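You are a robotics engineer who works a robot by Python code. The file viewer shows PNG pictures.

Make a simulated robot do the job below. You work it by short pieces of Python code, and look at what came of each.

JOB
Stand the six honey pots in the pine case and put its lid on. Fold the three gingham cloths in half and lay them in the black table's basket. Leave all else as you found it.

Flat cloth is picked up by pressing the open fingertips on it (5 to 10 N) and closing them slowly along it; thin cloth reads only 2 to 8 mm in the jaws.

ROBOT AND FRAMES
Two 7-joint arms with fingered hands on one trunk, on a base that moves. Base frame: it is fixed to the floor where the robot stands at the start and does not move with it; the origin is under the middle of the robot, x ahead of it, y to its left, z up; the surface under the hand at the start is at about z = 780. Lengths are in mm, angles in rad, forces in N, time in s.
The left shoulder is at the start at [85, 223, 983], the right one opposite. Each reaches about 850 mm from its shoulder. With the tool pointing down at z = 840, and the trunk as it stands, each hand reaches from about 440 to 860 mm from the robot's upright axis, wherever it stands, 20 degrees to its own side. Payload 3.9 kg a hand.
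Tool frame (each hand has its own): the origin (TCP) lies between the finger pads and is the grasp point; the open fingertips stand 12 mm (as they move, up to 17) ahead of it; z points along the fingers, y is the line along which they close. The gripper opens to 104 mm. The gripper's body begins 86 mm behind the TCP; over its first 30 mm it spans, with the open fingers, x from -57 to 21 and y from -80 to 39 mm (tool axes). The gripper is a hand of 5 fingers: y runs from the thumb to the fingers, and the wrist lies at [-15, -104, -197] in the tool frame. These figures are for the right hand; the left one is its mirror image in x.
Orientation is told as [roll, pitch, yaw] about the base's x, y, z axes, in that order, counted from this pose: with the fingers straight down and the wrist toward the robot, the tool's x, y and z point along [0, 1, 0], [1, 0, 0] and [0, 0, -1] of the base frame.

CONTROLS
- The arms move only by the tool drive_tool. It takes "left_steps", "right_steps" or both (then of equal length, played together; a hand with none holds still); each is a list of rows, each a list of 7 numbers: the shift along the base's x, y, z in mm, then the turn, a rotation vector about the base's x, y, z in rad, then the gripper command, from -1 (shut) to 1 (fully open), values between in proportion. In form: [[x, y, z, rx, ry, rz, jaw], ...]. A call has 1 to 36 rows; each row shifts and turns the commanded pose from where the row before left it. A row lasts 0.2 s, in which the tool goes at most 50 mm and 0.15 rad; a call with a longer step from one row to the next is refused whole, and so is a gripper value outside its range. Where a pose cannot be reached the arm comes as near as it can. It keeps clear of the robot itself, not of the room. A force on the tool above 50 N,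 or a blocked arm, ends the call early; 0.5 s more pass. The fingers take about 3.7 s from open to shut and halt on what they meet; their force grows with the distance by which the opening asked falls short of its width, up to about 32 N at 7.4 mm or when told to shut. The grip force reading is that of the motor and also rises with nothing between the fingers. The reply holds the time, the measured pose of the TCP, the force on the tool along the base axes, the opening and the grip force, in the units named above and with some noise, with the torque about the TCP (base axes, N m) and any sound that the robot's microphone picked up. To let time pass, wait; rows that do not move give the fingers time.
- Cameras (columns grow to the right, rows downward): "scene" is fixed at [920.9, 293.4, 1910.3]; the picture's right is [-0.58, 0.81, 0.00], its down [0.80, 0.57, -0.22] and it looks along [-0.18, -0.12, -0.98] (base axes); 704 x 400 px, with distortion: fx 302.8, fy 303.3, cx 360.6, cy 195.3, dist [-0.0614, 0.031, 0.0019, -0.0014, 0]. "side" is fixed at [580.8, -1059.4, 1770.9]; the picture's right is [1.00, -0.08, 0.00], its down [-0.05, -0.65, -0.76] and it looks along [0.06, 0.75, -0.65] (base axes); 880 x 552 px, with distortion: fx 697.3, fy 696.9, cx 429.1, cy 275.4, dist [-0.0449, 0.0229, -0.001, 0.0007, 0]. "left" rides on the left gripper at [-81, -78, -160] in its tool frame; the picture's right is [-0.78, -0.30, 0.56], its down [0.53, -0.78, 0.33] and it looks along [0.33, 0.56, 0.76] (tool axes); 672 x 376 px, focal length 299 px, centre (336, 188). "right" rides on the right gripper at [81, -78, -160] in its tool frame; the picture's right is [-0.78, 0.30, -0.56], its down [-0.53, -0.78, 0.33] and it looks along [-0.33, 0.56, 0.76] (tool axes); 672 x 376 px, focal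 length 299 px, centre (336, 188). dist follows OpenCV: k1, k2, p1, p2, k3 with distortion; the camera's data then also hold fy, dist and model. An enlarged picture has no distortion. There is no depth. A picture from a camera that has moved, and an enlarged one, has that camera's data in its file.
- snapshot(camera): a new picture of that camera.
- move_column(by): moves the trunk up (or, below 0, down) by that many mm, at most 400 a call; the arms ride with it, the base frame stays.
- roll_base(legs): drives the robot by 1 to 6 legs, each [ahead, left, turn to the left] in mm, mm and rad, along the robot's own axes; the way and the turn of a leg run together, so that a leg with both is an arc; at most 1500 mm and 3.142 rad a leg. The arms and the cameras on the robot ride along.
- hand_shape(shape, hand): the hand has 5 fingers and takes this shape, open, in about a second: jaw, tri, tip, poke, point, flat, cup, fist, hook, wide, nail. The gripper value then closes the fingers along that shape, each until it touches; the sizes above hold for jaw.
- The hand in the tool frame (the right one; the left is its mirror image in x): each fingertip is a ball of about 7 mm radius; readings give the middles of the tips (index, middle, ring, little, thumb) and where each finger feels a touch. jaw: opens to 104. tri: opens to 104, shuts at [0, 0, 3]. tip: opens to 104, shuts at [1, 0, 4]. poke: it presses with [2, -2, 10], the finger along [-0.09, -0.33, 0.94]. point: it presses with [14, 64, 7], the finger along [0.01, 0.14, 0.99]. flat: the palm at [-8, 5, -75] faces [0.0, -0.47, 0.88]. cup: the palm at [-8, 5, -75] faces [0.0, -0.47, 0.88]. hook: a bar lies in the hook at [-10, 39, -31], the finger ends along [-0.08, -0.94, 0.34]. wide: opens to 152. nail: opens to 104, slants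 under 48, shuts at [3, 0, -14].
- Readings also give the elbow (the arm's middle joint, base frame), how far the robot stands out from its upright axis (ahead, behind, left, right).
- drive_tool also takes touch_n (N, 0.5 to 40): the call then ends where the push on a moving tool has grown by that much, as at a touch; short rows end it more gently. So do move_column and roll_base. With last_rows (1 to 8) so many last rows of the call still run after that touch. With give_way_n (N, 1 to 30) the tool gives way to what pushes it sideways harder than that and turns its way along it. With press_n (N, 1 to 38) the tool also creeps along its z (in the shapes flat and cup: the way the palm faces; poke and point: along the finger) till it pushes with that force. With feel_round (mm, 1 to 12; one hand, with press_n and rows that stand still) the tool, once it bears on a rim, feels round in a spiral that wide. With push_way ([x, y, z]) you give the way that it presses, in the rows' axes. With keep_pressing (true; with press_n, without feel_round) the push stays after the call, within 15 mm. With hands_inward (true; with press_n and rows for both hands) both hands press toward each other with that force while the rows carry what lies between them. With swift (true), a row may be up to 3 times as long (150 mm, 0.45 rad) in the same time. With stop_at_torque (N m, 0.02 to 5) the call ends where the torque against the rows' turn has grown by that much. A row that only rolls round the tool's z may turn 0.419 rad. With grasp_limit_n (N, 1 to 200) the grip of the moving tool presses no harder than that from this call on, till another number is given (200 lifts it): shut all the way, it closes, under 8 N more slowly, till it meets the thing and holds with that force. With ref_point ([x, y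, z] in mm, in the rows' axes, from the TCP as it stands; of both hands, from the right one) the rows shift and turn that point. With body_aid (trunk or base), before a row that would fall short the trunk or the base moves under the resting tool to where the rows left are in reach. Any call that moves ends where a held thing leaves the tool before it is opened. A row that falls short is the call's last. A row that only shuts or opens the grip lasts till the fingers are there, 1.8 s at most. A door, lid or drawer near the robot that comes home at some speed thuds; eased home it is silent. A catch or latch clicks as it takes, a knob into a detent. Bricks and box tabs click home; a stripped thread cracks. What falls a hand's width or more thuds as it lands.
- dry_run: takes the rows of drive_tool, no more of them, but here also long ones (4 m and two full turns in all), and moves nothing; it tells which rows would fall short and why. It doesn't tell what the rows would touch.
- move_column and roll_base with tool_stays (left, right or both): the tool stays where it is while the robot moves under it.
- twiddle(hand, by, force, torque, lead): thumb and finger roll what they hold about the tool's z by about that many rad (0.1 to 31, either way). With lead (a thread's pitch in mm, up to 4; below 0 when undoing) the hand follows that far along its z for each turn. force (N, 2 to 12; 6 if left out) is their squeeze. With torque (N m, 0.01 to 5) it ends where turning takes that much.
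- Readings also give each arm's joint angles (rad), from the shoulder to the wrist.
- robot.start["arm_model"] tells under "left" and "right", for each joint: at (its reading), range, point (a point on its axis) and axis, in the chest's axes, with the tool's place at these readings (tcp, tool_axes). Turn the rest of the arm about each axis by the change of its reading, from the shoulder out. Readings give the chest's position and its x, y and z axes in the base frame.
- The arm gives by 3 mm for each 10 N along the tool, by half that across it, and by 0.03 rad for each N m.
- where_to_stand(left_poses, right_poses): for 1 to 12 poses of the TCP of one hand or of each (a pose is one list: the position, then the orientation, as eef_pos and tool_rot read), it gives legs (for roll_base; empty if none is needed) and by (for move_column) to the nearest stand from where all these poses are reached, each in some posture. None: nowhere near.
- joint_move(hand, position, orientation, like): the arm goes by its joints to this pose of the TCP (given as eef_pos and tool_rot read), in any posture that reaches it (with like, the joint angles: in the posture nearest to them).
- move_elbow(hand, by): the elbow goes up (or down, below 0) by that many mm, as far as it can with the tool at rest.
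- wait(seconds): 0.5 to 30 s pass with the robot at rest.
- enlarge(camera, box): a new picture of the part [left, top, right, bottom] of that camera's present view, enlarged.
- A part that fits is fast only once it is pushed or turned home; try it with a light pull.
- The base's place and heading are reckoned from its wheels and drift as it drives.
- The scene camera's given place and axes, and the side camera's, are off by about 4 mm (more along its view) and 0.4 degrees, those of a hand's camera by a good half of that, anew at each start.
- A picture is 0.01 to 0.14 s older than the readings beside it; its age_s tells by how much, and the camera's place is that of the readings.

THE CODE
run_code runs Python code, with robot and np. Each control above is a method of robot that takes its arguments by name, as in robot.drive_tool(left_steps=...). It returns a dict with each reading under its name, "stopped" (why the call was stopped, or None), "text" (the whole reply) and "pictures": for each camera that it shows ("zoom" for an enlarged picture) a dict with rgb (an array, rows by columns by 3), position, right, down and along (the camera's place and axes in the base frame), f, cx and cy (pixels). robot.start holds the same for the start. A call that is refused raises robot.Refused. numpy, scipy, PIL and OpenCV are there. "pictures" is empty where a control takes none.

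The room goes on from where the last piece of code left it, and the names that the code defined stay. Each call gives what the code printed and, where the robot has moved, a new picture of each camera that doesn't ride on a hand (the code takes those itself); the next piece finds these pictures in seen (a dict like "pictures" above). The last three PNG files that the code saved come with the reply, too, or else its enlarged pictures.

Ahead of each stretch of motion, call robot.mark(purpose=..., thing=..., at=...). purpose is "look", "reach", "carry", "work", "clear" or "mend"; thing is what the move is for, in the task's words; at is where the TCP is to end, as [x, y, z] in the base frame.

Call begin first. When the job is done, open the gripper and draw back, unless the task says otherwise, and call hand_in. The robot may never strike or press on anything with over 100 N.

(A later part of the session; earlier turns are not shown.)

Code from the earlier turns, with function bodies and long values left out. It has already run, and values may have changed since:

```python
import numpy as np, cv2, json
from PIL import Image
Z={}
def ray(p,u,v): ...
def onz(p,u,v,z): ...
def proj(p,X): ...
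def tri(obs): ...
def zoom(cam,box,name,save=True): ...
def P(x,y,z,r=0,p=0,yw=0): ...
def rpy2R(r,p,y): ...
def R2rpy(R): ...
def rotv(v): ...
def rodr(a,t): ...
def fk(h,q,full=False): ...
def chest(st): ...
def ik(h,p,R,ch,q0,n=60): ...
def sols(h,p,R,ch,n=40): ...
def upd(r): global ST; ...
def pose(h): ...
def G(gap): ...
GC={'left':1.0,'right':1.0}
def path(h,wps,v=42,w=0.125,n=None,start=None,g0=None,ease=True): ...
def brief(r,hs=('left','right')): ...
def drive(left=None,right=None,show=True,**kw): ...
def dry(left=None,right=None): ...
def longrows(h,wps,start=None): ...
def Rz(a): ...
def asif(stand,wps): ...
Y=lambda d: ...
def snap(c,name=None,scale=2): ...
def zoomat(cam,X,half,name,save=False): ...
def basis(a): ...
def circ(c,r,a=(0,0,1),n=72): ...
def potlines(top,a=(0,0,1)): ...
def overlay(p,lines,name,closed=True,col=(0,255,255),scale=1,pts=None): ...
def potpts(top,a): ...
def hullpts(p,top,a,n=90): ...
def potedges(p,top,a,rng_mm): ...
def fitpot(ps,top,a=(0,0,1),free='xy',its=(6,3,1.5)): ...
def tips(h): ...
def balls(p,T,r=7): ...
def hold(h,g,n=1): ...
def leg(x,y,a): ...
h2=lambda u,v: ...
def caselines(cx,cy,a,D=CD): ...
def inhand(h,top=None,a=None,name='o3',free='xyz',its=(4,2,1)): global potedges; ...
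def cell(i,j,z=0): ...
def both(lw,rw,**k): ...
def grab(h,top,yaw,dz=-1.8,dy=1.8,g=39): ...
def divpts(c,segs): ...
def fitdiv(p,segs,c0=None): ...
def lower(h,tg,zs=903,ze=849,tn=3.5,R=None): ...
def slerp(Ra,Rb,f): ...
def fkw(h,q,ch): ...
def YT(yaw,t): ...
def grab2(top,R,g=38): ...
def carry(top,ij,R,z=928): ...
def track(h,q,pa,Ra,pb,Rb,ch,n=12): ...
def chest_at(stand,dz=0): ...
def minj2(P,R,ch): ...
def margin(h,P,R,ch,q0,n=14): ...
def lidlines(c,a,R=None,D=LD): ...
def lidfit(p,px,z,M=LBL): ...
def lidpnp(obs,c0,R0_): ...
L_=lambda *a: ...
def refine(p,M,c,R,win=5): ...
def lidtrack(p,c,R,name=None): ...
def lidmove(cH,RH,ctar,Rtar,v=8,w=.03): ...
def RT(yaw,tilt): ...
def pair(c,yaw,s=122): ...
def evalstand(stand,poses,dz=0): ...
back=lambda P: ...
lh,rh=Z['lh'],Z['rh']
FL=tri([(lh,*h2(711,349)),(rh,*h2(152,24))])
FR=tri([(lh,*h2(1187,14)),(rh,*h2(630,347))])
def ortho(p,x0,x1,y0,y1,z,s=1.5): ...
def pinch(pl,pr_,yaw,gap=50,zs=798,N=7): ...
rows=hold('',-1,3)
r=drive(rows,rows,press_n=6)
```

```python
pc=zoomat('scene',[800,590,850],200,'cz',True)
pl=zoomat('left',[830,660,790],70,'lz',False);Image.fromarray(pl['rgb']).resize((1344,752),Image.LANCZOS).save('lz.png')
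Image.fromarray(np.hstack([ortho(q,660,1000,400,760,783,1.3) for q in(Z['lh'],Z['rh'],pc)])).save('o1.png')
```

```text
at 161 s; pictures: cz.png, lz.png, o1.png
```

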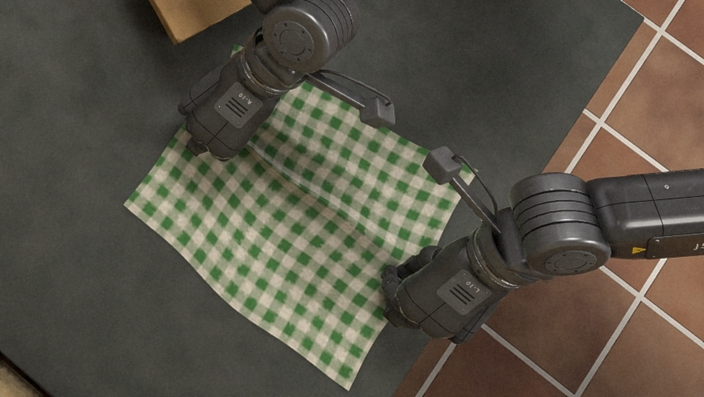

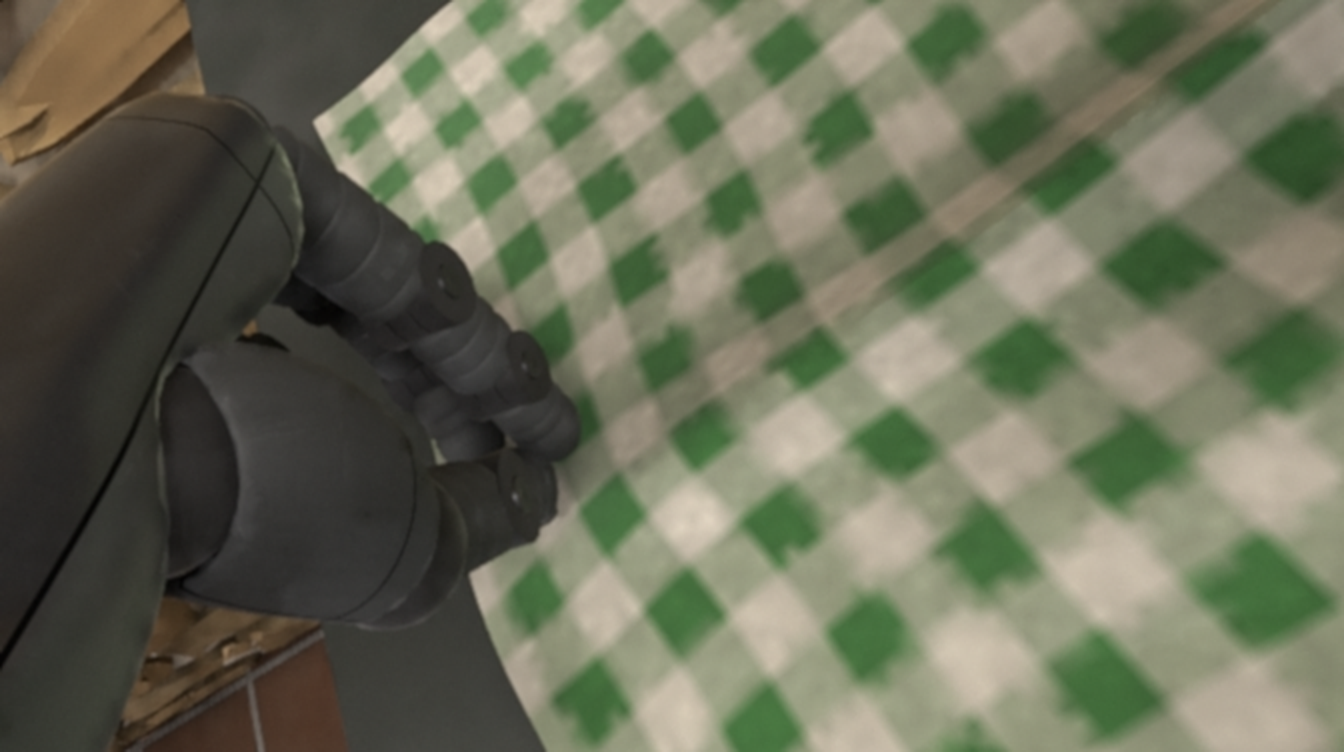

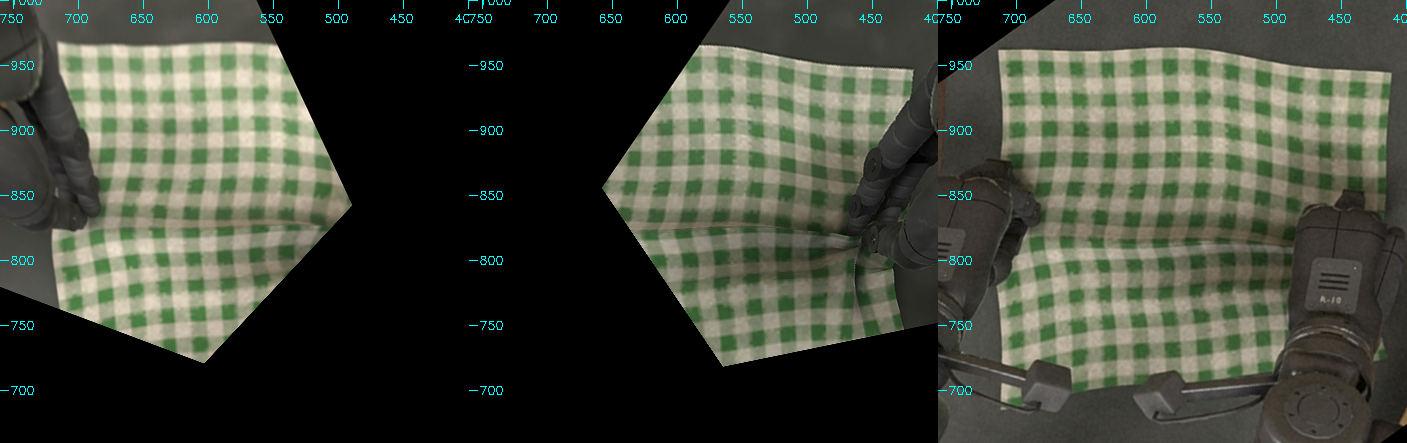

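```python
robot.mark(purpose='mend',thing='green gingham cloth, left pinch',at=[826,680,790])
r=drive(left=path('left',[([832,693,812],Y(-4.5),G(20)),([826,680,812],None,G(70))],v=8)+hold('',G(70),1)+[[0,0,-7,0,0,0,G(70)]]*2)
r=drive(left=hold('',G(70),7),press_n=8);print(r['left_fingertips'])
p=snap('left','lh0')
r=drive(left=hold('',-1,3),press_n=8);print(r['left_fingertips'])
p=snap('left','lh');pc=zoomat('scene',[800,590,850],200,'cz',True)
```

```text
t 163.4 stopped: None
left [826.8, 680.4, 795.7] [0.004, -0.002, -0.079] F [0.1, 0.1, 0.1] M [-0.02, 0.04, -0.01] gap 70.2 grip 0.0 q [-0.74, 2.14, 0.831, 1.868, 1.183, -0.871, 1.108]
  > left joints allow a turn about the tool's z of: [2.269, -1.745]
t 165.3 stopped: None
left [826.6, 679.8, 792.3] [0.005, -0.007, -0.08] F [-2.9, 0.9, 8.6] M [0.04, -0.06, -0.02] gap 71.5 grip 4.4 q [-0.75, 2.143, 0.827, 1.868, 1.166, -0.86, 1.121]
  > left_mean force: [-1.42, 0.61, 6.77]
  > right_mean force: [-0.14, -0.21, 1.79]
  > left joints allow a turn about the tool's z of: [2.269, -1.745]
[[-9.1, 41.7, 3.4], [8.8, 41.6, 5.0], [25.3, -7.9, -55.3], [34.8, -7.8, -62.0], [0.9, -43.4, 2.8]]
t 166.7 stopped: None
left [828.3, 679.2, 791.9] [-0.002, -0.009, -0.077] F [2.9, -3.2, 7.3] M [-0.11, -0.21, 0.01] gap 7.2 grip 32.8 q [-0.752, 2.143, 0.829, 1.866, 1.162, -0.855, 1.127]
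  > left_mean force: [3.13, 0.06, 5.9]
  > right_mean force: [-0.64, -0.36, 2.2]
  > left joints allow a turn about the tool's z of: [2.269, -1.745]
[[-7.4, 12.1, 3.4], [9.3, -2.7, -2.9], [25.2, -6.5, -65.4], [37.2, -6.5, -69.2], [-4.4, 6.7, -5.4]]
at 167 s; pictures: scene, side, lh0.png, lh.png, cz.png
```

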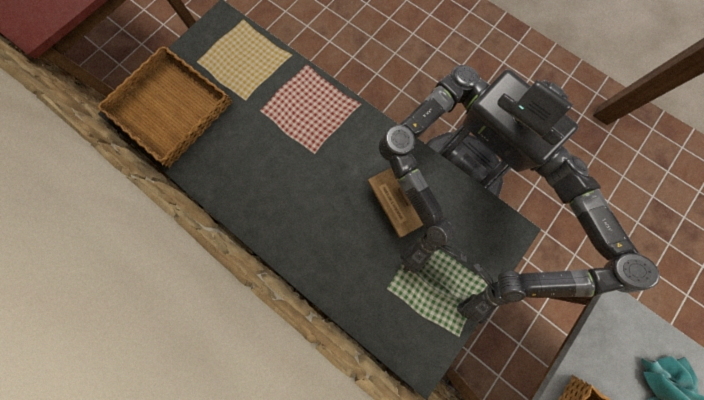

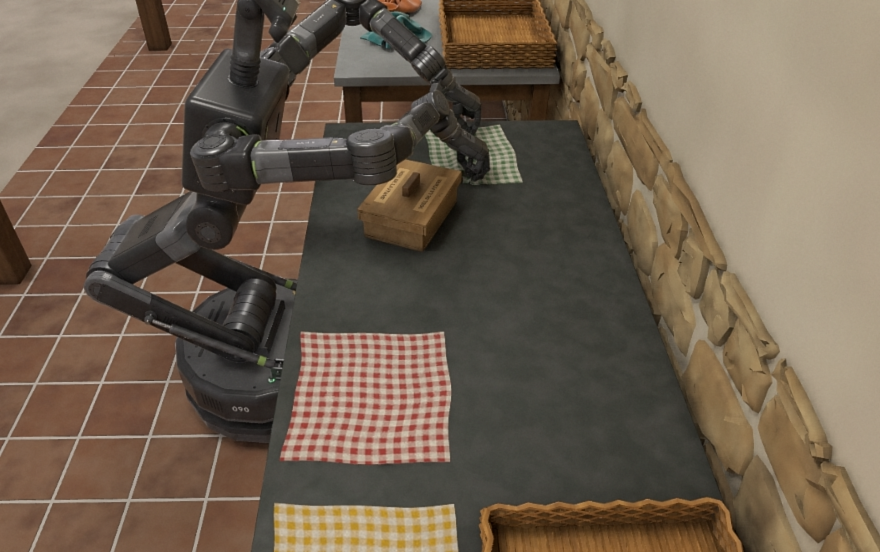

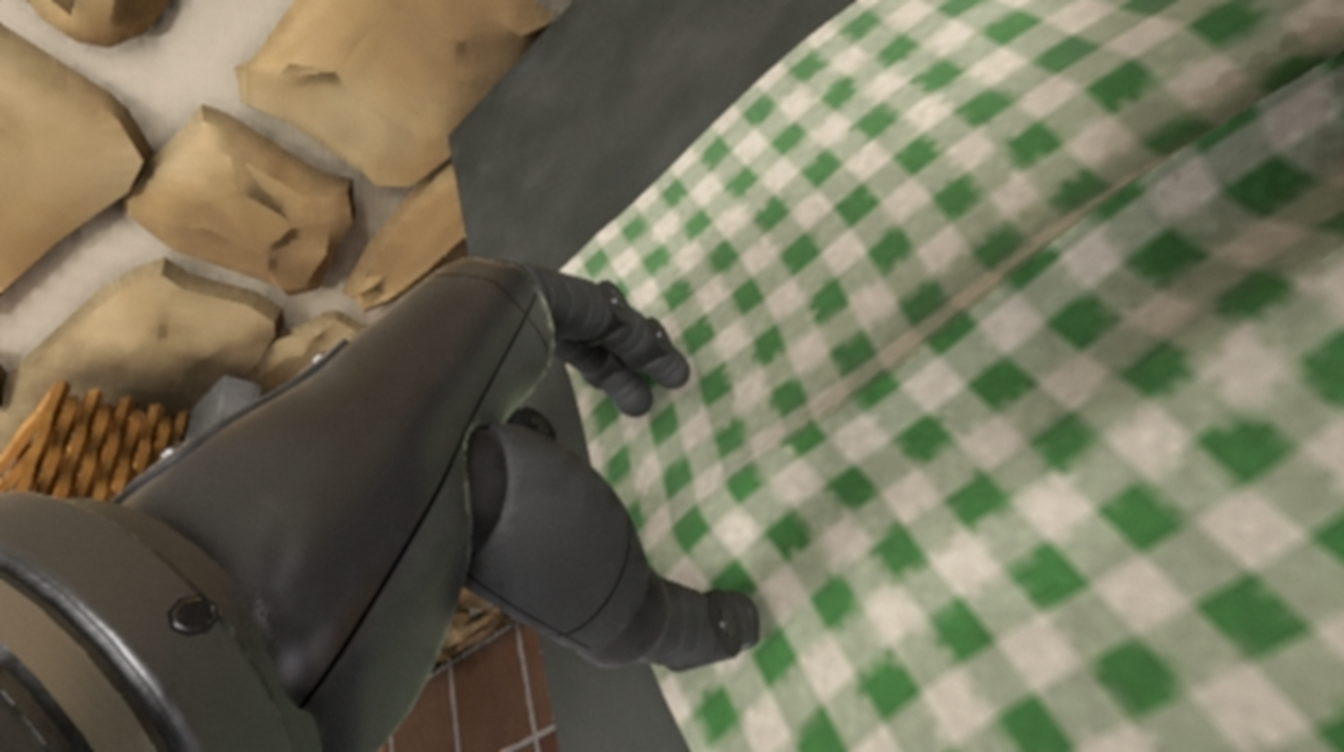

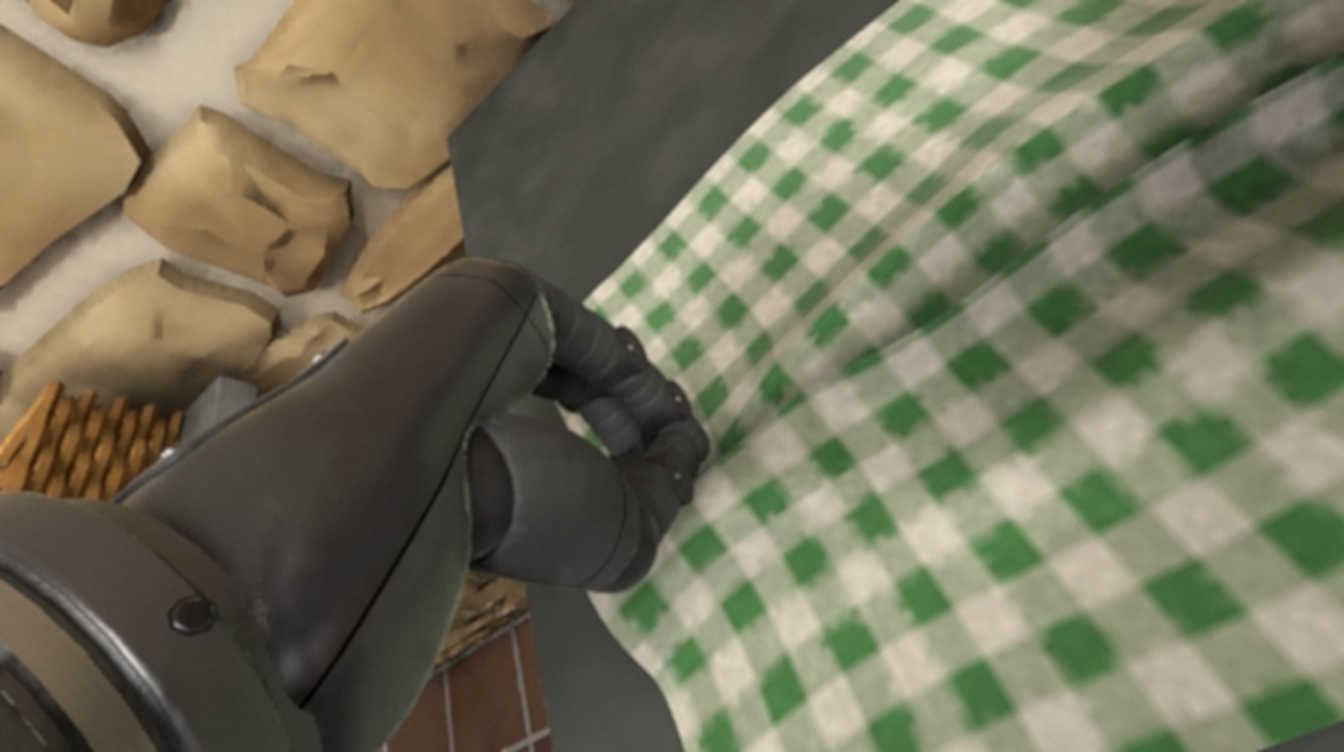

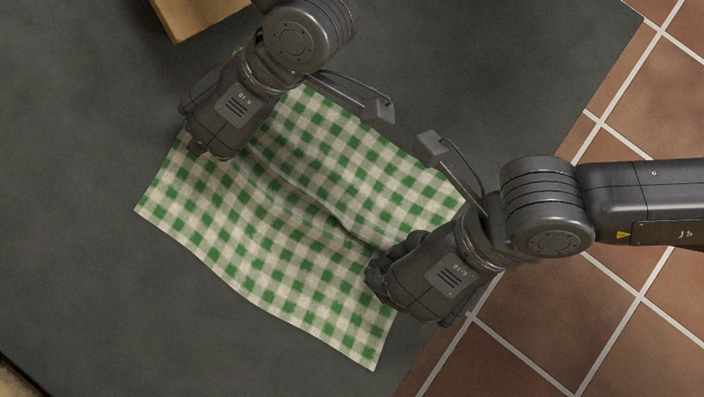

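```python
robot.mark(purpose='work',thing='fold the green gingham cloth along its middle',at=[815,454,960])
pl0,_=pose('left');pr0,_=pose('right')
Lr,Rr_=both([([826,681,850],None)],[([812,453,850],None)],v=14)
r=drive(Lr,Rr_);print(r['left_fingertips'],r['right_fingertips'])
p=snap('left','lh');p=snap('right','rh');pc=zoomat('scene',[800,590,850],200,'cz',True)
```

```text
t 168.0 stopped: stopped in row 2 (left hand): the held thing left the tool; the commanded pose is now the measured one
left [825.1, 680.2, 793.1] [0.0, 0.002, -0.077] F [-1.5, 0.9, 2.5] M [-0.05, 0.03, -0.03] gap 0.0 grip 15.6 q [-0.744, 2.14, 0.826, 1.869, 1.182, -0.866, 1.114]
right [814.5, 454.0, 795.0] [0.005, -0.002, -0.08] F [0.0, -0.3, 0.4] M [0.05, 0.02, 0.04] gap 1.8 grip 32.5 q [1.946, 0.068, -1.723, 1.395, -2.073, 1.265, -1.77]
  > left joints allow a turn about the tool's z of: [2.269, -1.745]
  > right joints allow a turn about the tool's z of: [1.222, -0.873]
  > stopped in row 2 (left hand): the held thing left the tool; the commanded pose is now the measured one
[[-10.9, 14.3, 4.2], [10.1, -3.7, 2.3], [24.7, -6.9, -54.6], [35.9, -8.9, -61.8], [-2.6, 8.9, -1.1]] [[11.0, 6.1, 2.5], [-9.1, 7.7, 2.4], [-24.9, -4.5, -64.6], [-37.3, -5.5, -70.4], [-0.2, -0.6, -0.4]]
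at 168 s; pictures: scene, side, lh.png, rh.png, cz.png
```

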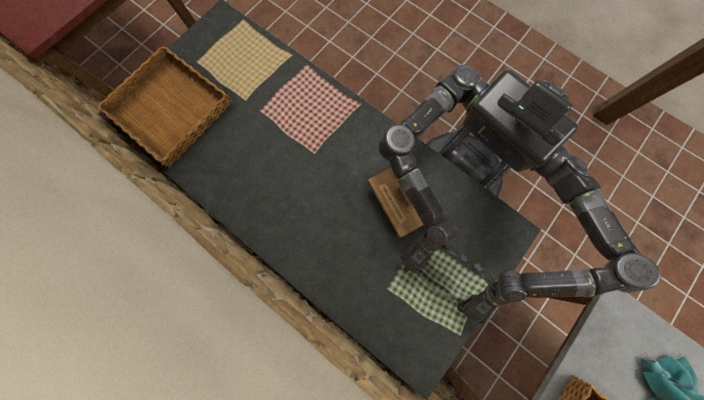

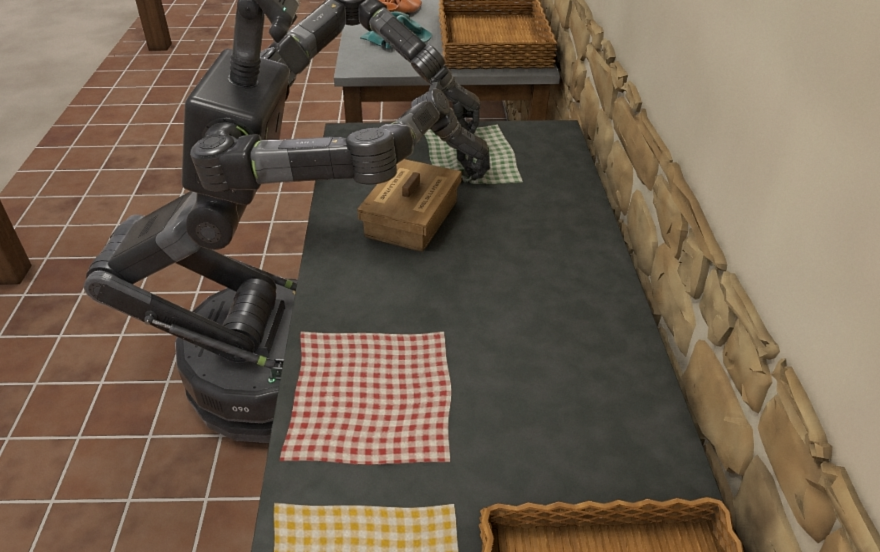

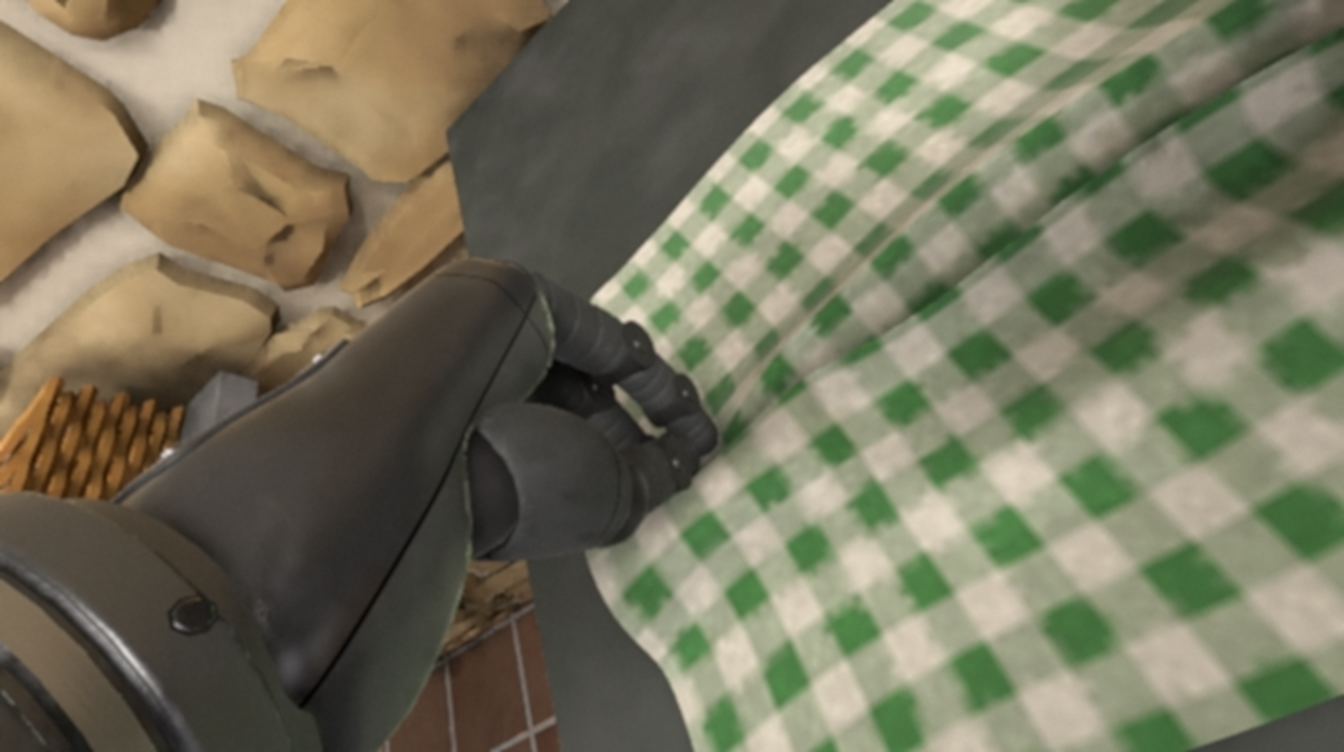

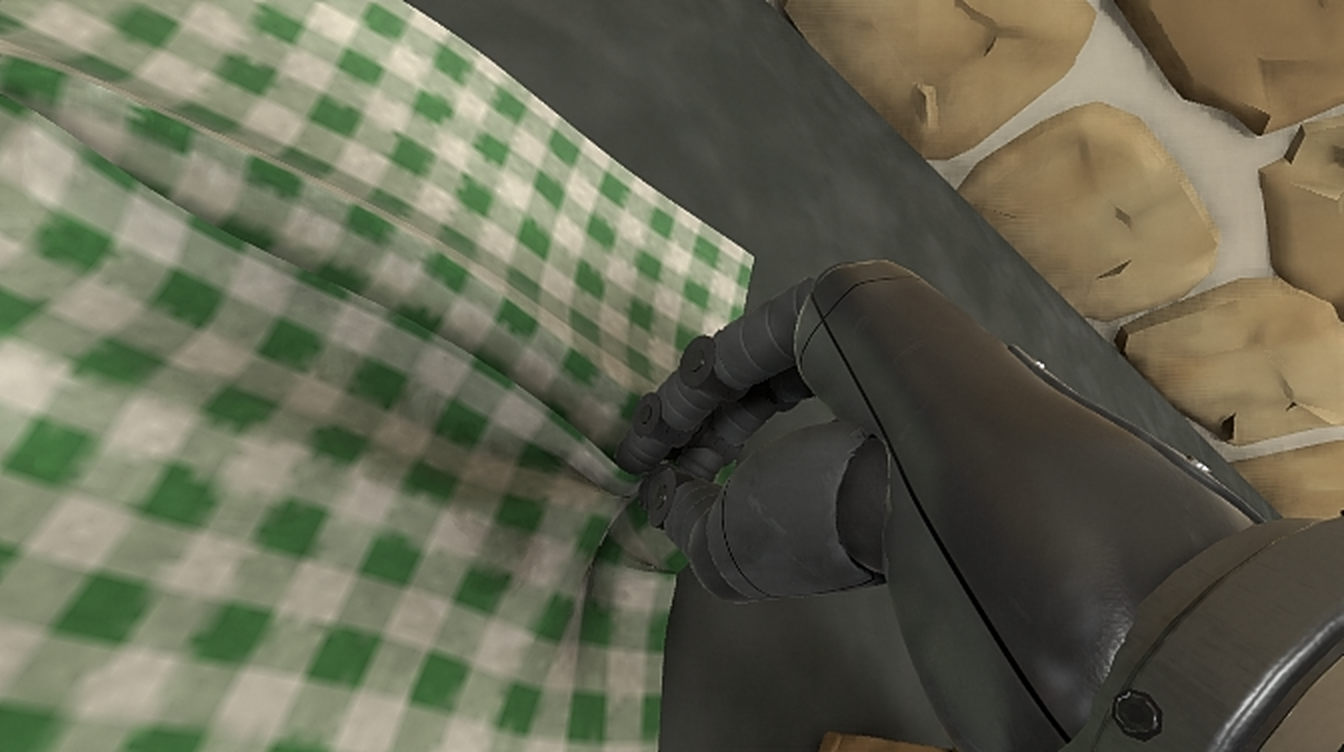

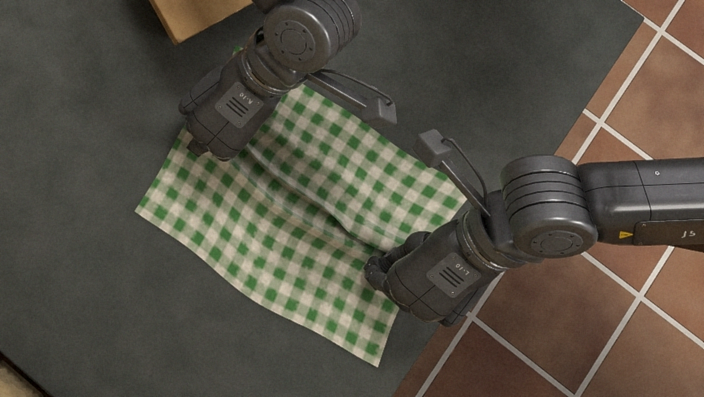

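```python
Lr,Rr_=both([([825,681,825],None)],[([813,453,825],None)],v=10)
r=drive(Lr,Rr_);print(r['left_fingertips'],r['right_fingertips'])
p=snap('left','lh');p=snap('right','rh');ps=zoomat('side',[822,574,800],140,'sz',True)
```

```text
t 169.7 stopped: None
left [825.7, 680.7, 824.0] [0.002, 0.004, -0.077] F [-0.1, -0.1, 0.0] M [0.0, 0.01, 0.02] gap 0.0 grip 3.0 q [-0.674, 2.138, 0.838, 1.866, 1.267, -0.913, 1.049]
right [813.4, 453.3, 825.3] [0.005, 0.0, -0.08] F [0.1, 0.0, 0.1] M [0.01, 0.01, 0.01] gap 1.8 grip 32.1 q [1.993, 0.075, -1.688, 1.398, -2.026, 1.3, -1.799]
  > left joints allow a turn about the tool's z of: [2.269, -1.745]
  > right joints allow a turn about the tool's z of: [1.047, -0.873]
[[-9.2, 2.3, -0.1], [10.3, -9.4, -4.8], [25.4, -4.6, -67.1], [36.7, -4.6, -71.8], [-0.1, 18.0, -6.0]] [[11.0, 6.1, 2.5], [-9.1, 7.7, 2.4], [-24.9, -4.5, -64.6], [-37.3, -5.5, -70.4], [-0.2, -0.6, -0.4]]
at 170 s; pictures: scene, side, lh.png, rh.png, sz.png
```

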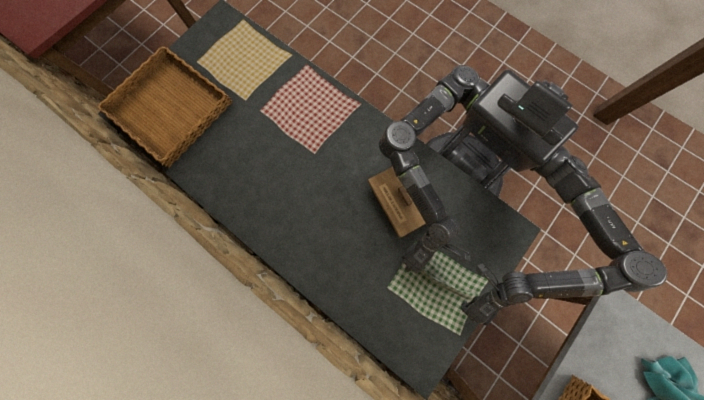

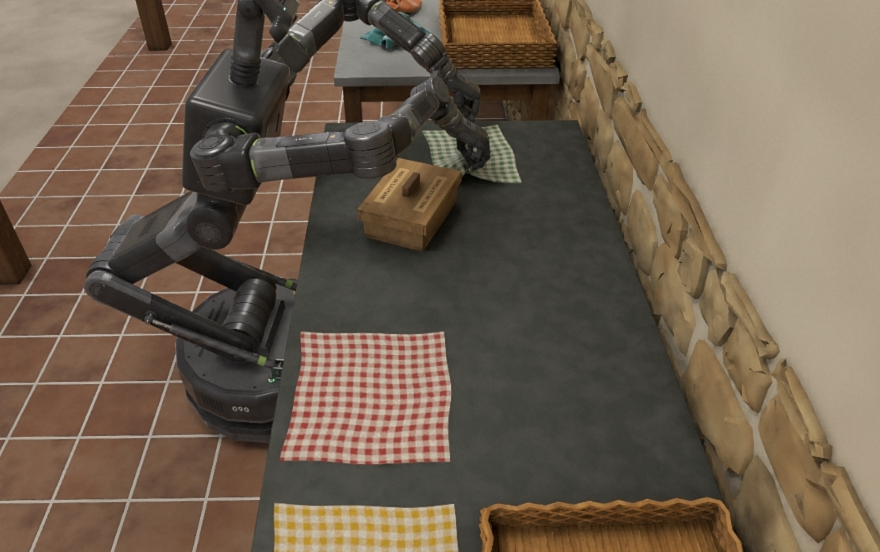

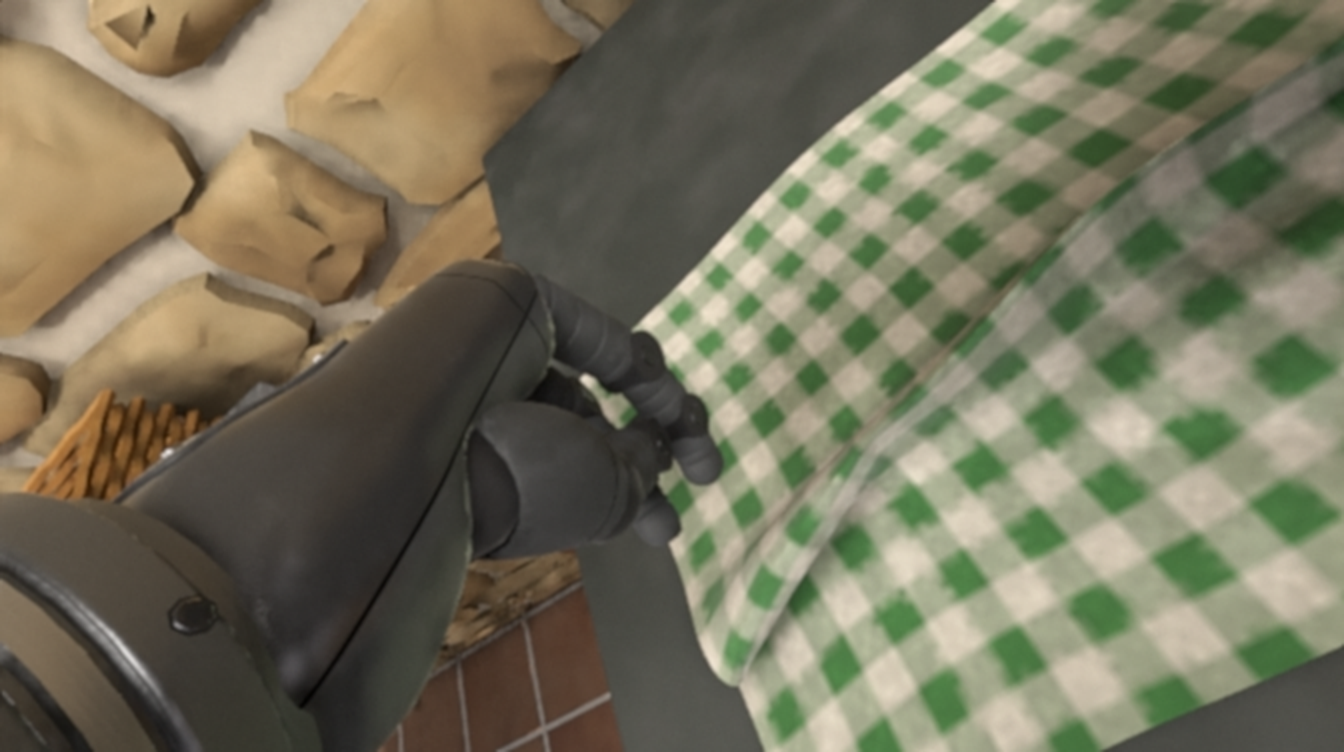

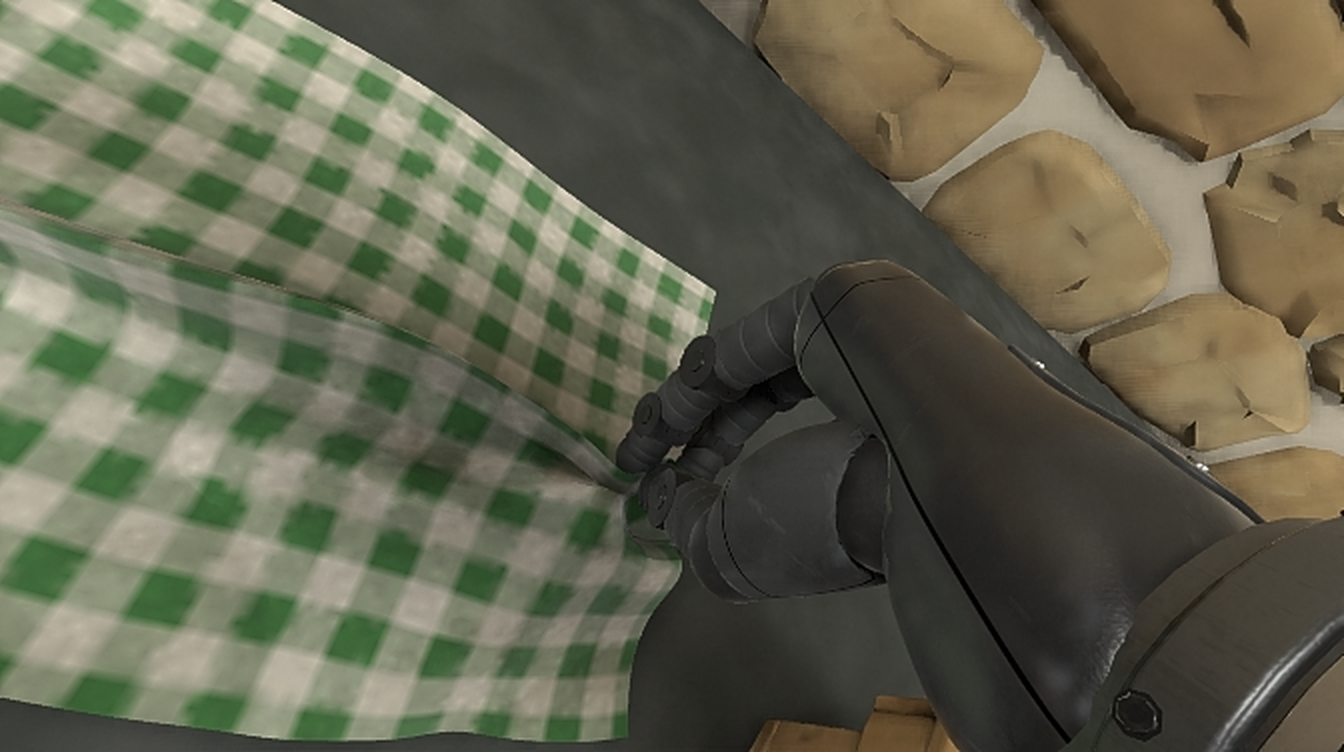

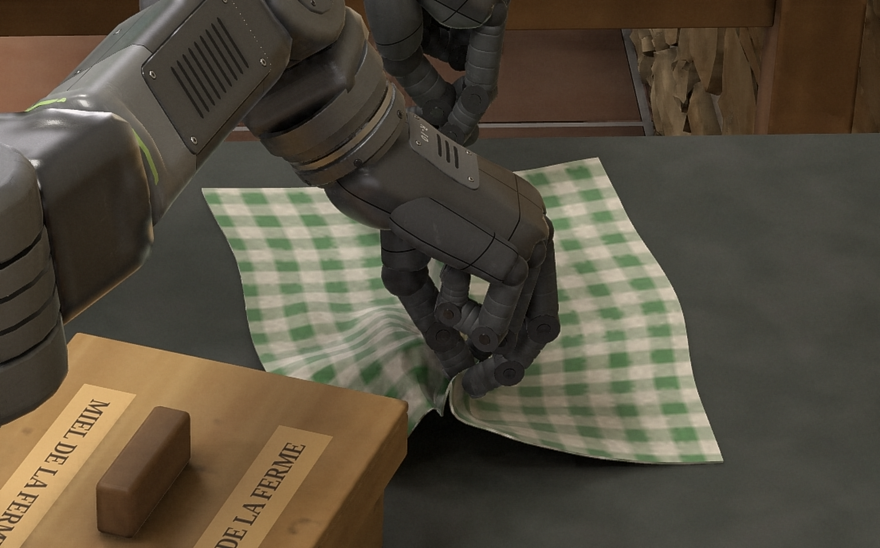

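```python
pc=zoomat('scene',[810,610,800],150,'cz',True)
pl=zoomat('left',[815,670,790],80,'lz',False);Image.fromarray(pl['rgb']).resize((1344,752),Image.LANCZOS).save('lz.png')
Image.fromarray(np.hstack([ortho(q,660,1000,400,760,783,1.3) for q in(Z['lh'],Z['rh'],pc)])).save('o1.png')
for q in[(737,685),(790,575),(850,465),(1000,305)]: print([onz(Z['lh'],*h2(*q),z).round(0) for z in(795,810)])
print('side corners',onz(Z['sz'],202,188,783),onz(Z['sz'],598,157,783),onz(Z['sz'],723,461,783))
```

```text
[array([773., 704., 795.]), array([770., 696., 810.])]
[array([793., 671., 795.]), array([789., 666., 810.])]
[array([813., 636., 795.]), array([807., 634., 810.])]
[array([829., 571., 795.]), array([822., 573., 810.])]
side corners [707.54 707.92 783.  ] [927.39 724.12 783.  ] [940.82 419.82 783.  ]
at 170 s; pictures: cz.png, lz.png, o1.png
```

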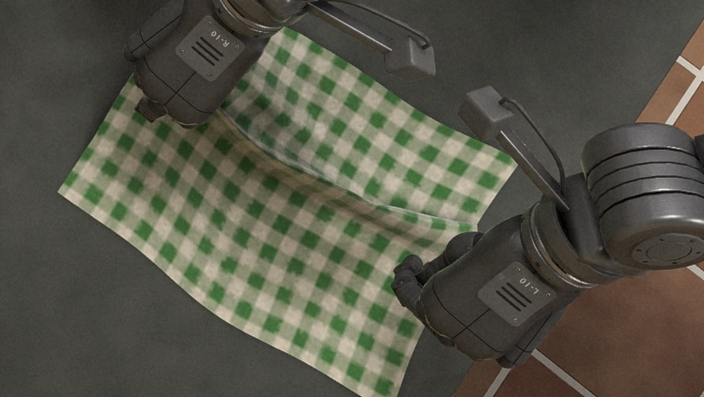

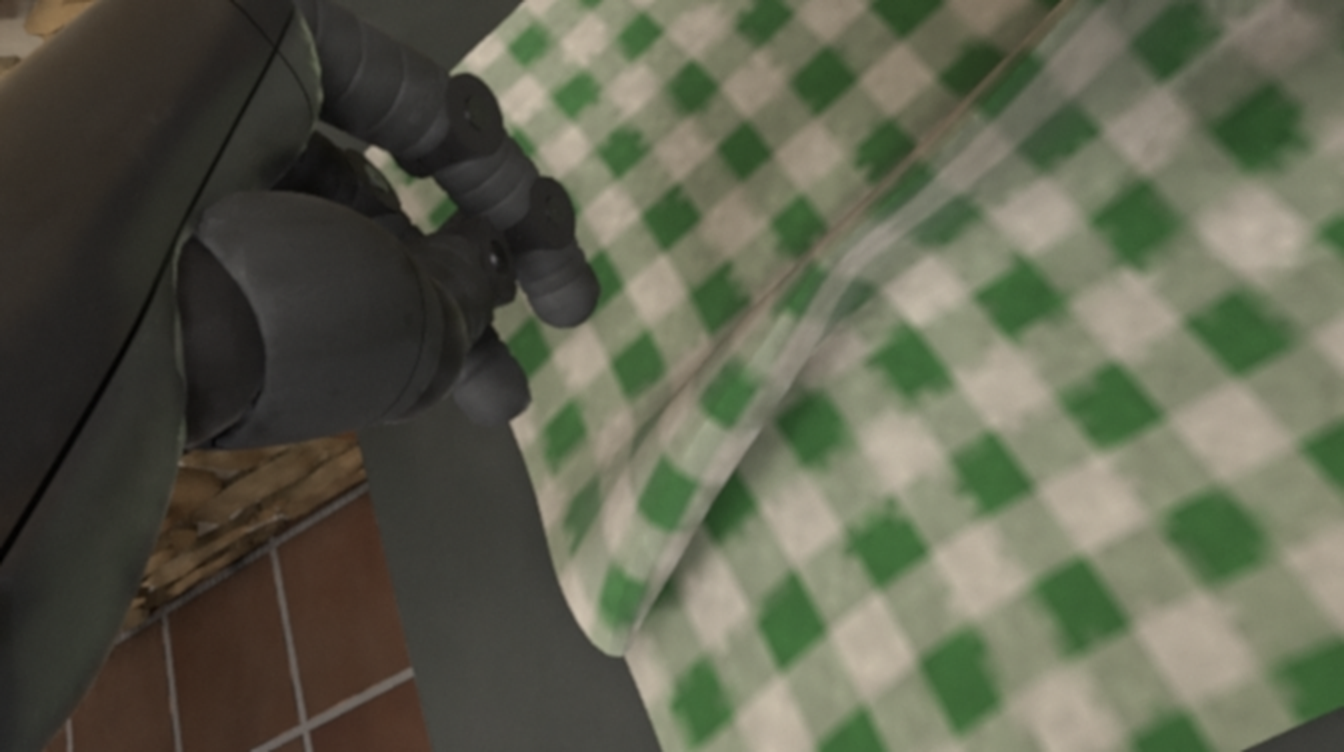

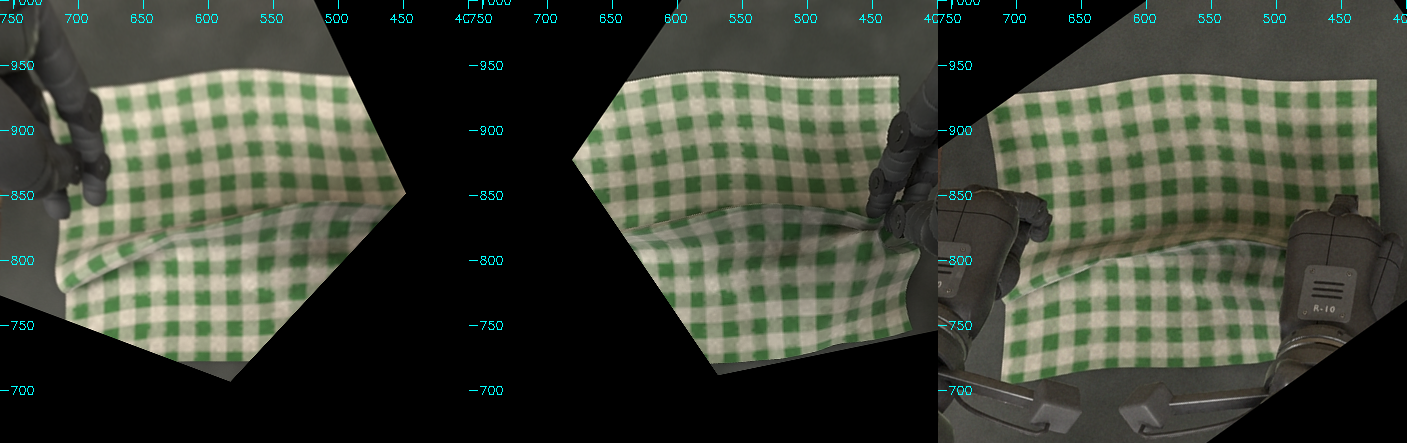

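```python
robot.mark(purpose='mend',thing='green gingham cloth, left pinch',at=[791,682,794])
r=upd(robot.hand_shape(shape='jaw',hand='left'));GC['left']=1.0;print(r['left_finger_gap'],r['left_fingertips'],r['stopped'])
rows=path('left',[([797,682,824],Y(-1),G(70)),([791,682,806],Y(0),G(52)),([791,682,794.5],None,G(48))],v=7);dry(rows)
r=drive(left=rows);print(r['left_fingertips'])
p=snap('left','lh0')
```

```text
90.8 [[-9.3, 58.5, 1.4], [12.9, 55.1, 3.8], [28.1, 48.5, 2.1], [43.3, 44.7, -13.0], [1.1, -56.0, 2.1]] None
every row is in reach
t 173.4 stopped: None
left [790.8, 682.6, 794.7] [-0.005, -0.005, -0.002] F [0.3, -0.2, -0.1] M [0.02, 0.05, 0.02] gap 48.5 grip 0.1 q [-0.679, 2.082, 0.787, 2.023, 1.089, -0.958, 1.285]
  > left joints allow a turn about the tool's z of: [3.142, -2.094]
[[-5.7, 31.8, 3.8], [11.6, 30.9, 3.6], [27.4, 32.7, 0.5], [43.5, 34.0, -12.4], [-0.2, -32.1, 2.5]]
at 173 s; pictures: scene, side, lh0.png
```

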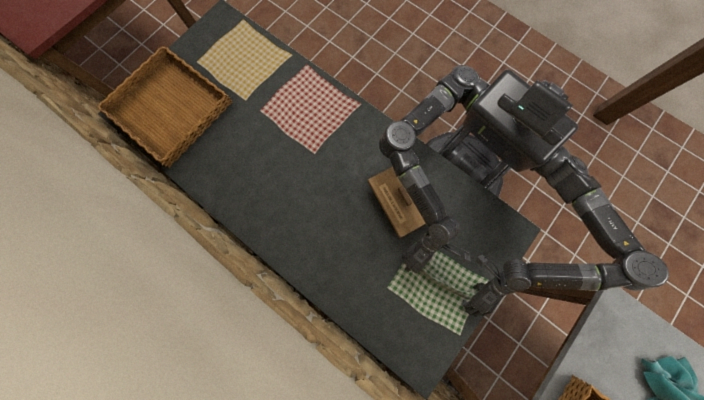

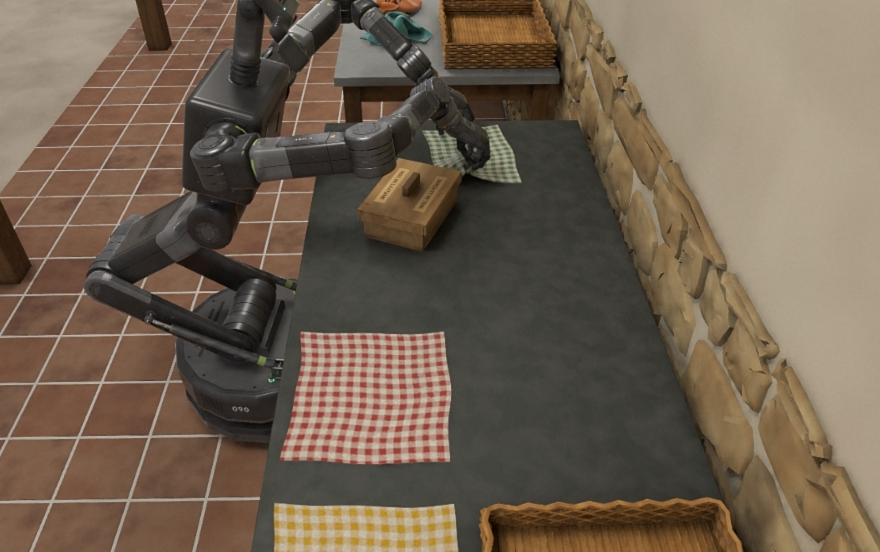

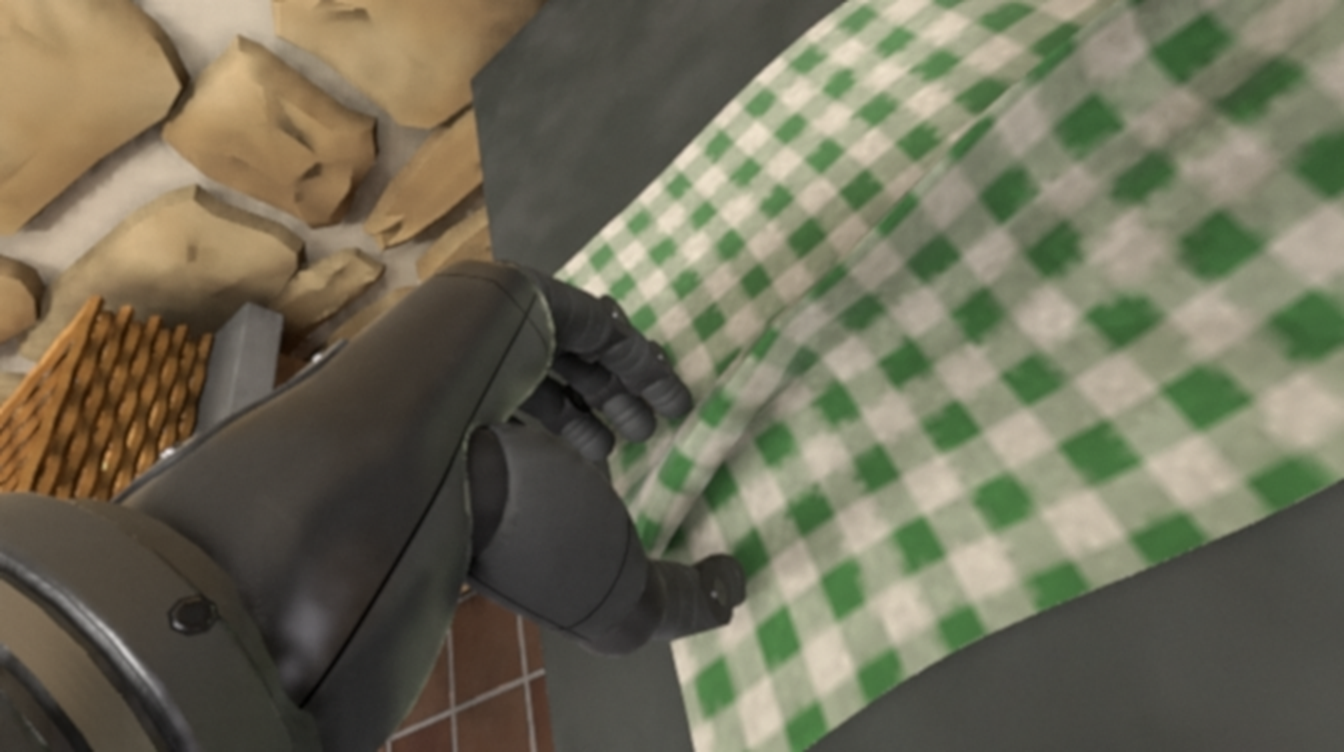

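```python
r=drive(left=hold('',-1,2));print(r['left_fingertips'])
p=snap('left','lh0')
if r['left_grip_force']>15 and r['left_finger_gap']>.5:
    robot.mark(purpose='work',thing='fold the green gingham cloth along its middle',at=[815,454,975])
    Lr,Rr_=both([([803,683,865],Y(-1.5))],[([813,453,870],None)],v=16)
    r=drive(Lr,Rr_);print(r['left_fingertips'],r['right_fingertips'])
    p=snap('left','lh');p=snap('right','rh')
```

```text
t 176.2 stopped: None
left [790.7, 682.1, 795.4] [-0.005, -0.005, -0.002] F [-0.4, -1.4, 1.3] M [0.02, 0.06, 0.04] gap 0.0 grip 31.7 q [-0.679, 2.084, 0.789, 2.023, 1.091, -0.958, 1.285]
  > left_mean force: [0.07, -0.49, 0.45]
  > right_mean force: [-0.06, 0.11, -0.03]
  > left joints allow a turn about the tool's z of: [3.142, -2.094]
[[-6.5, 3.6, 4.5], [12.9, 3.2, 4.4], [27.0, -0.5, -0.6], [43.0, 2.3, -11.8], [2.3, -7.6, 2.8]]
at 176 s; pictures: scene, side, lh0.png
```

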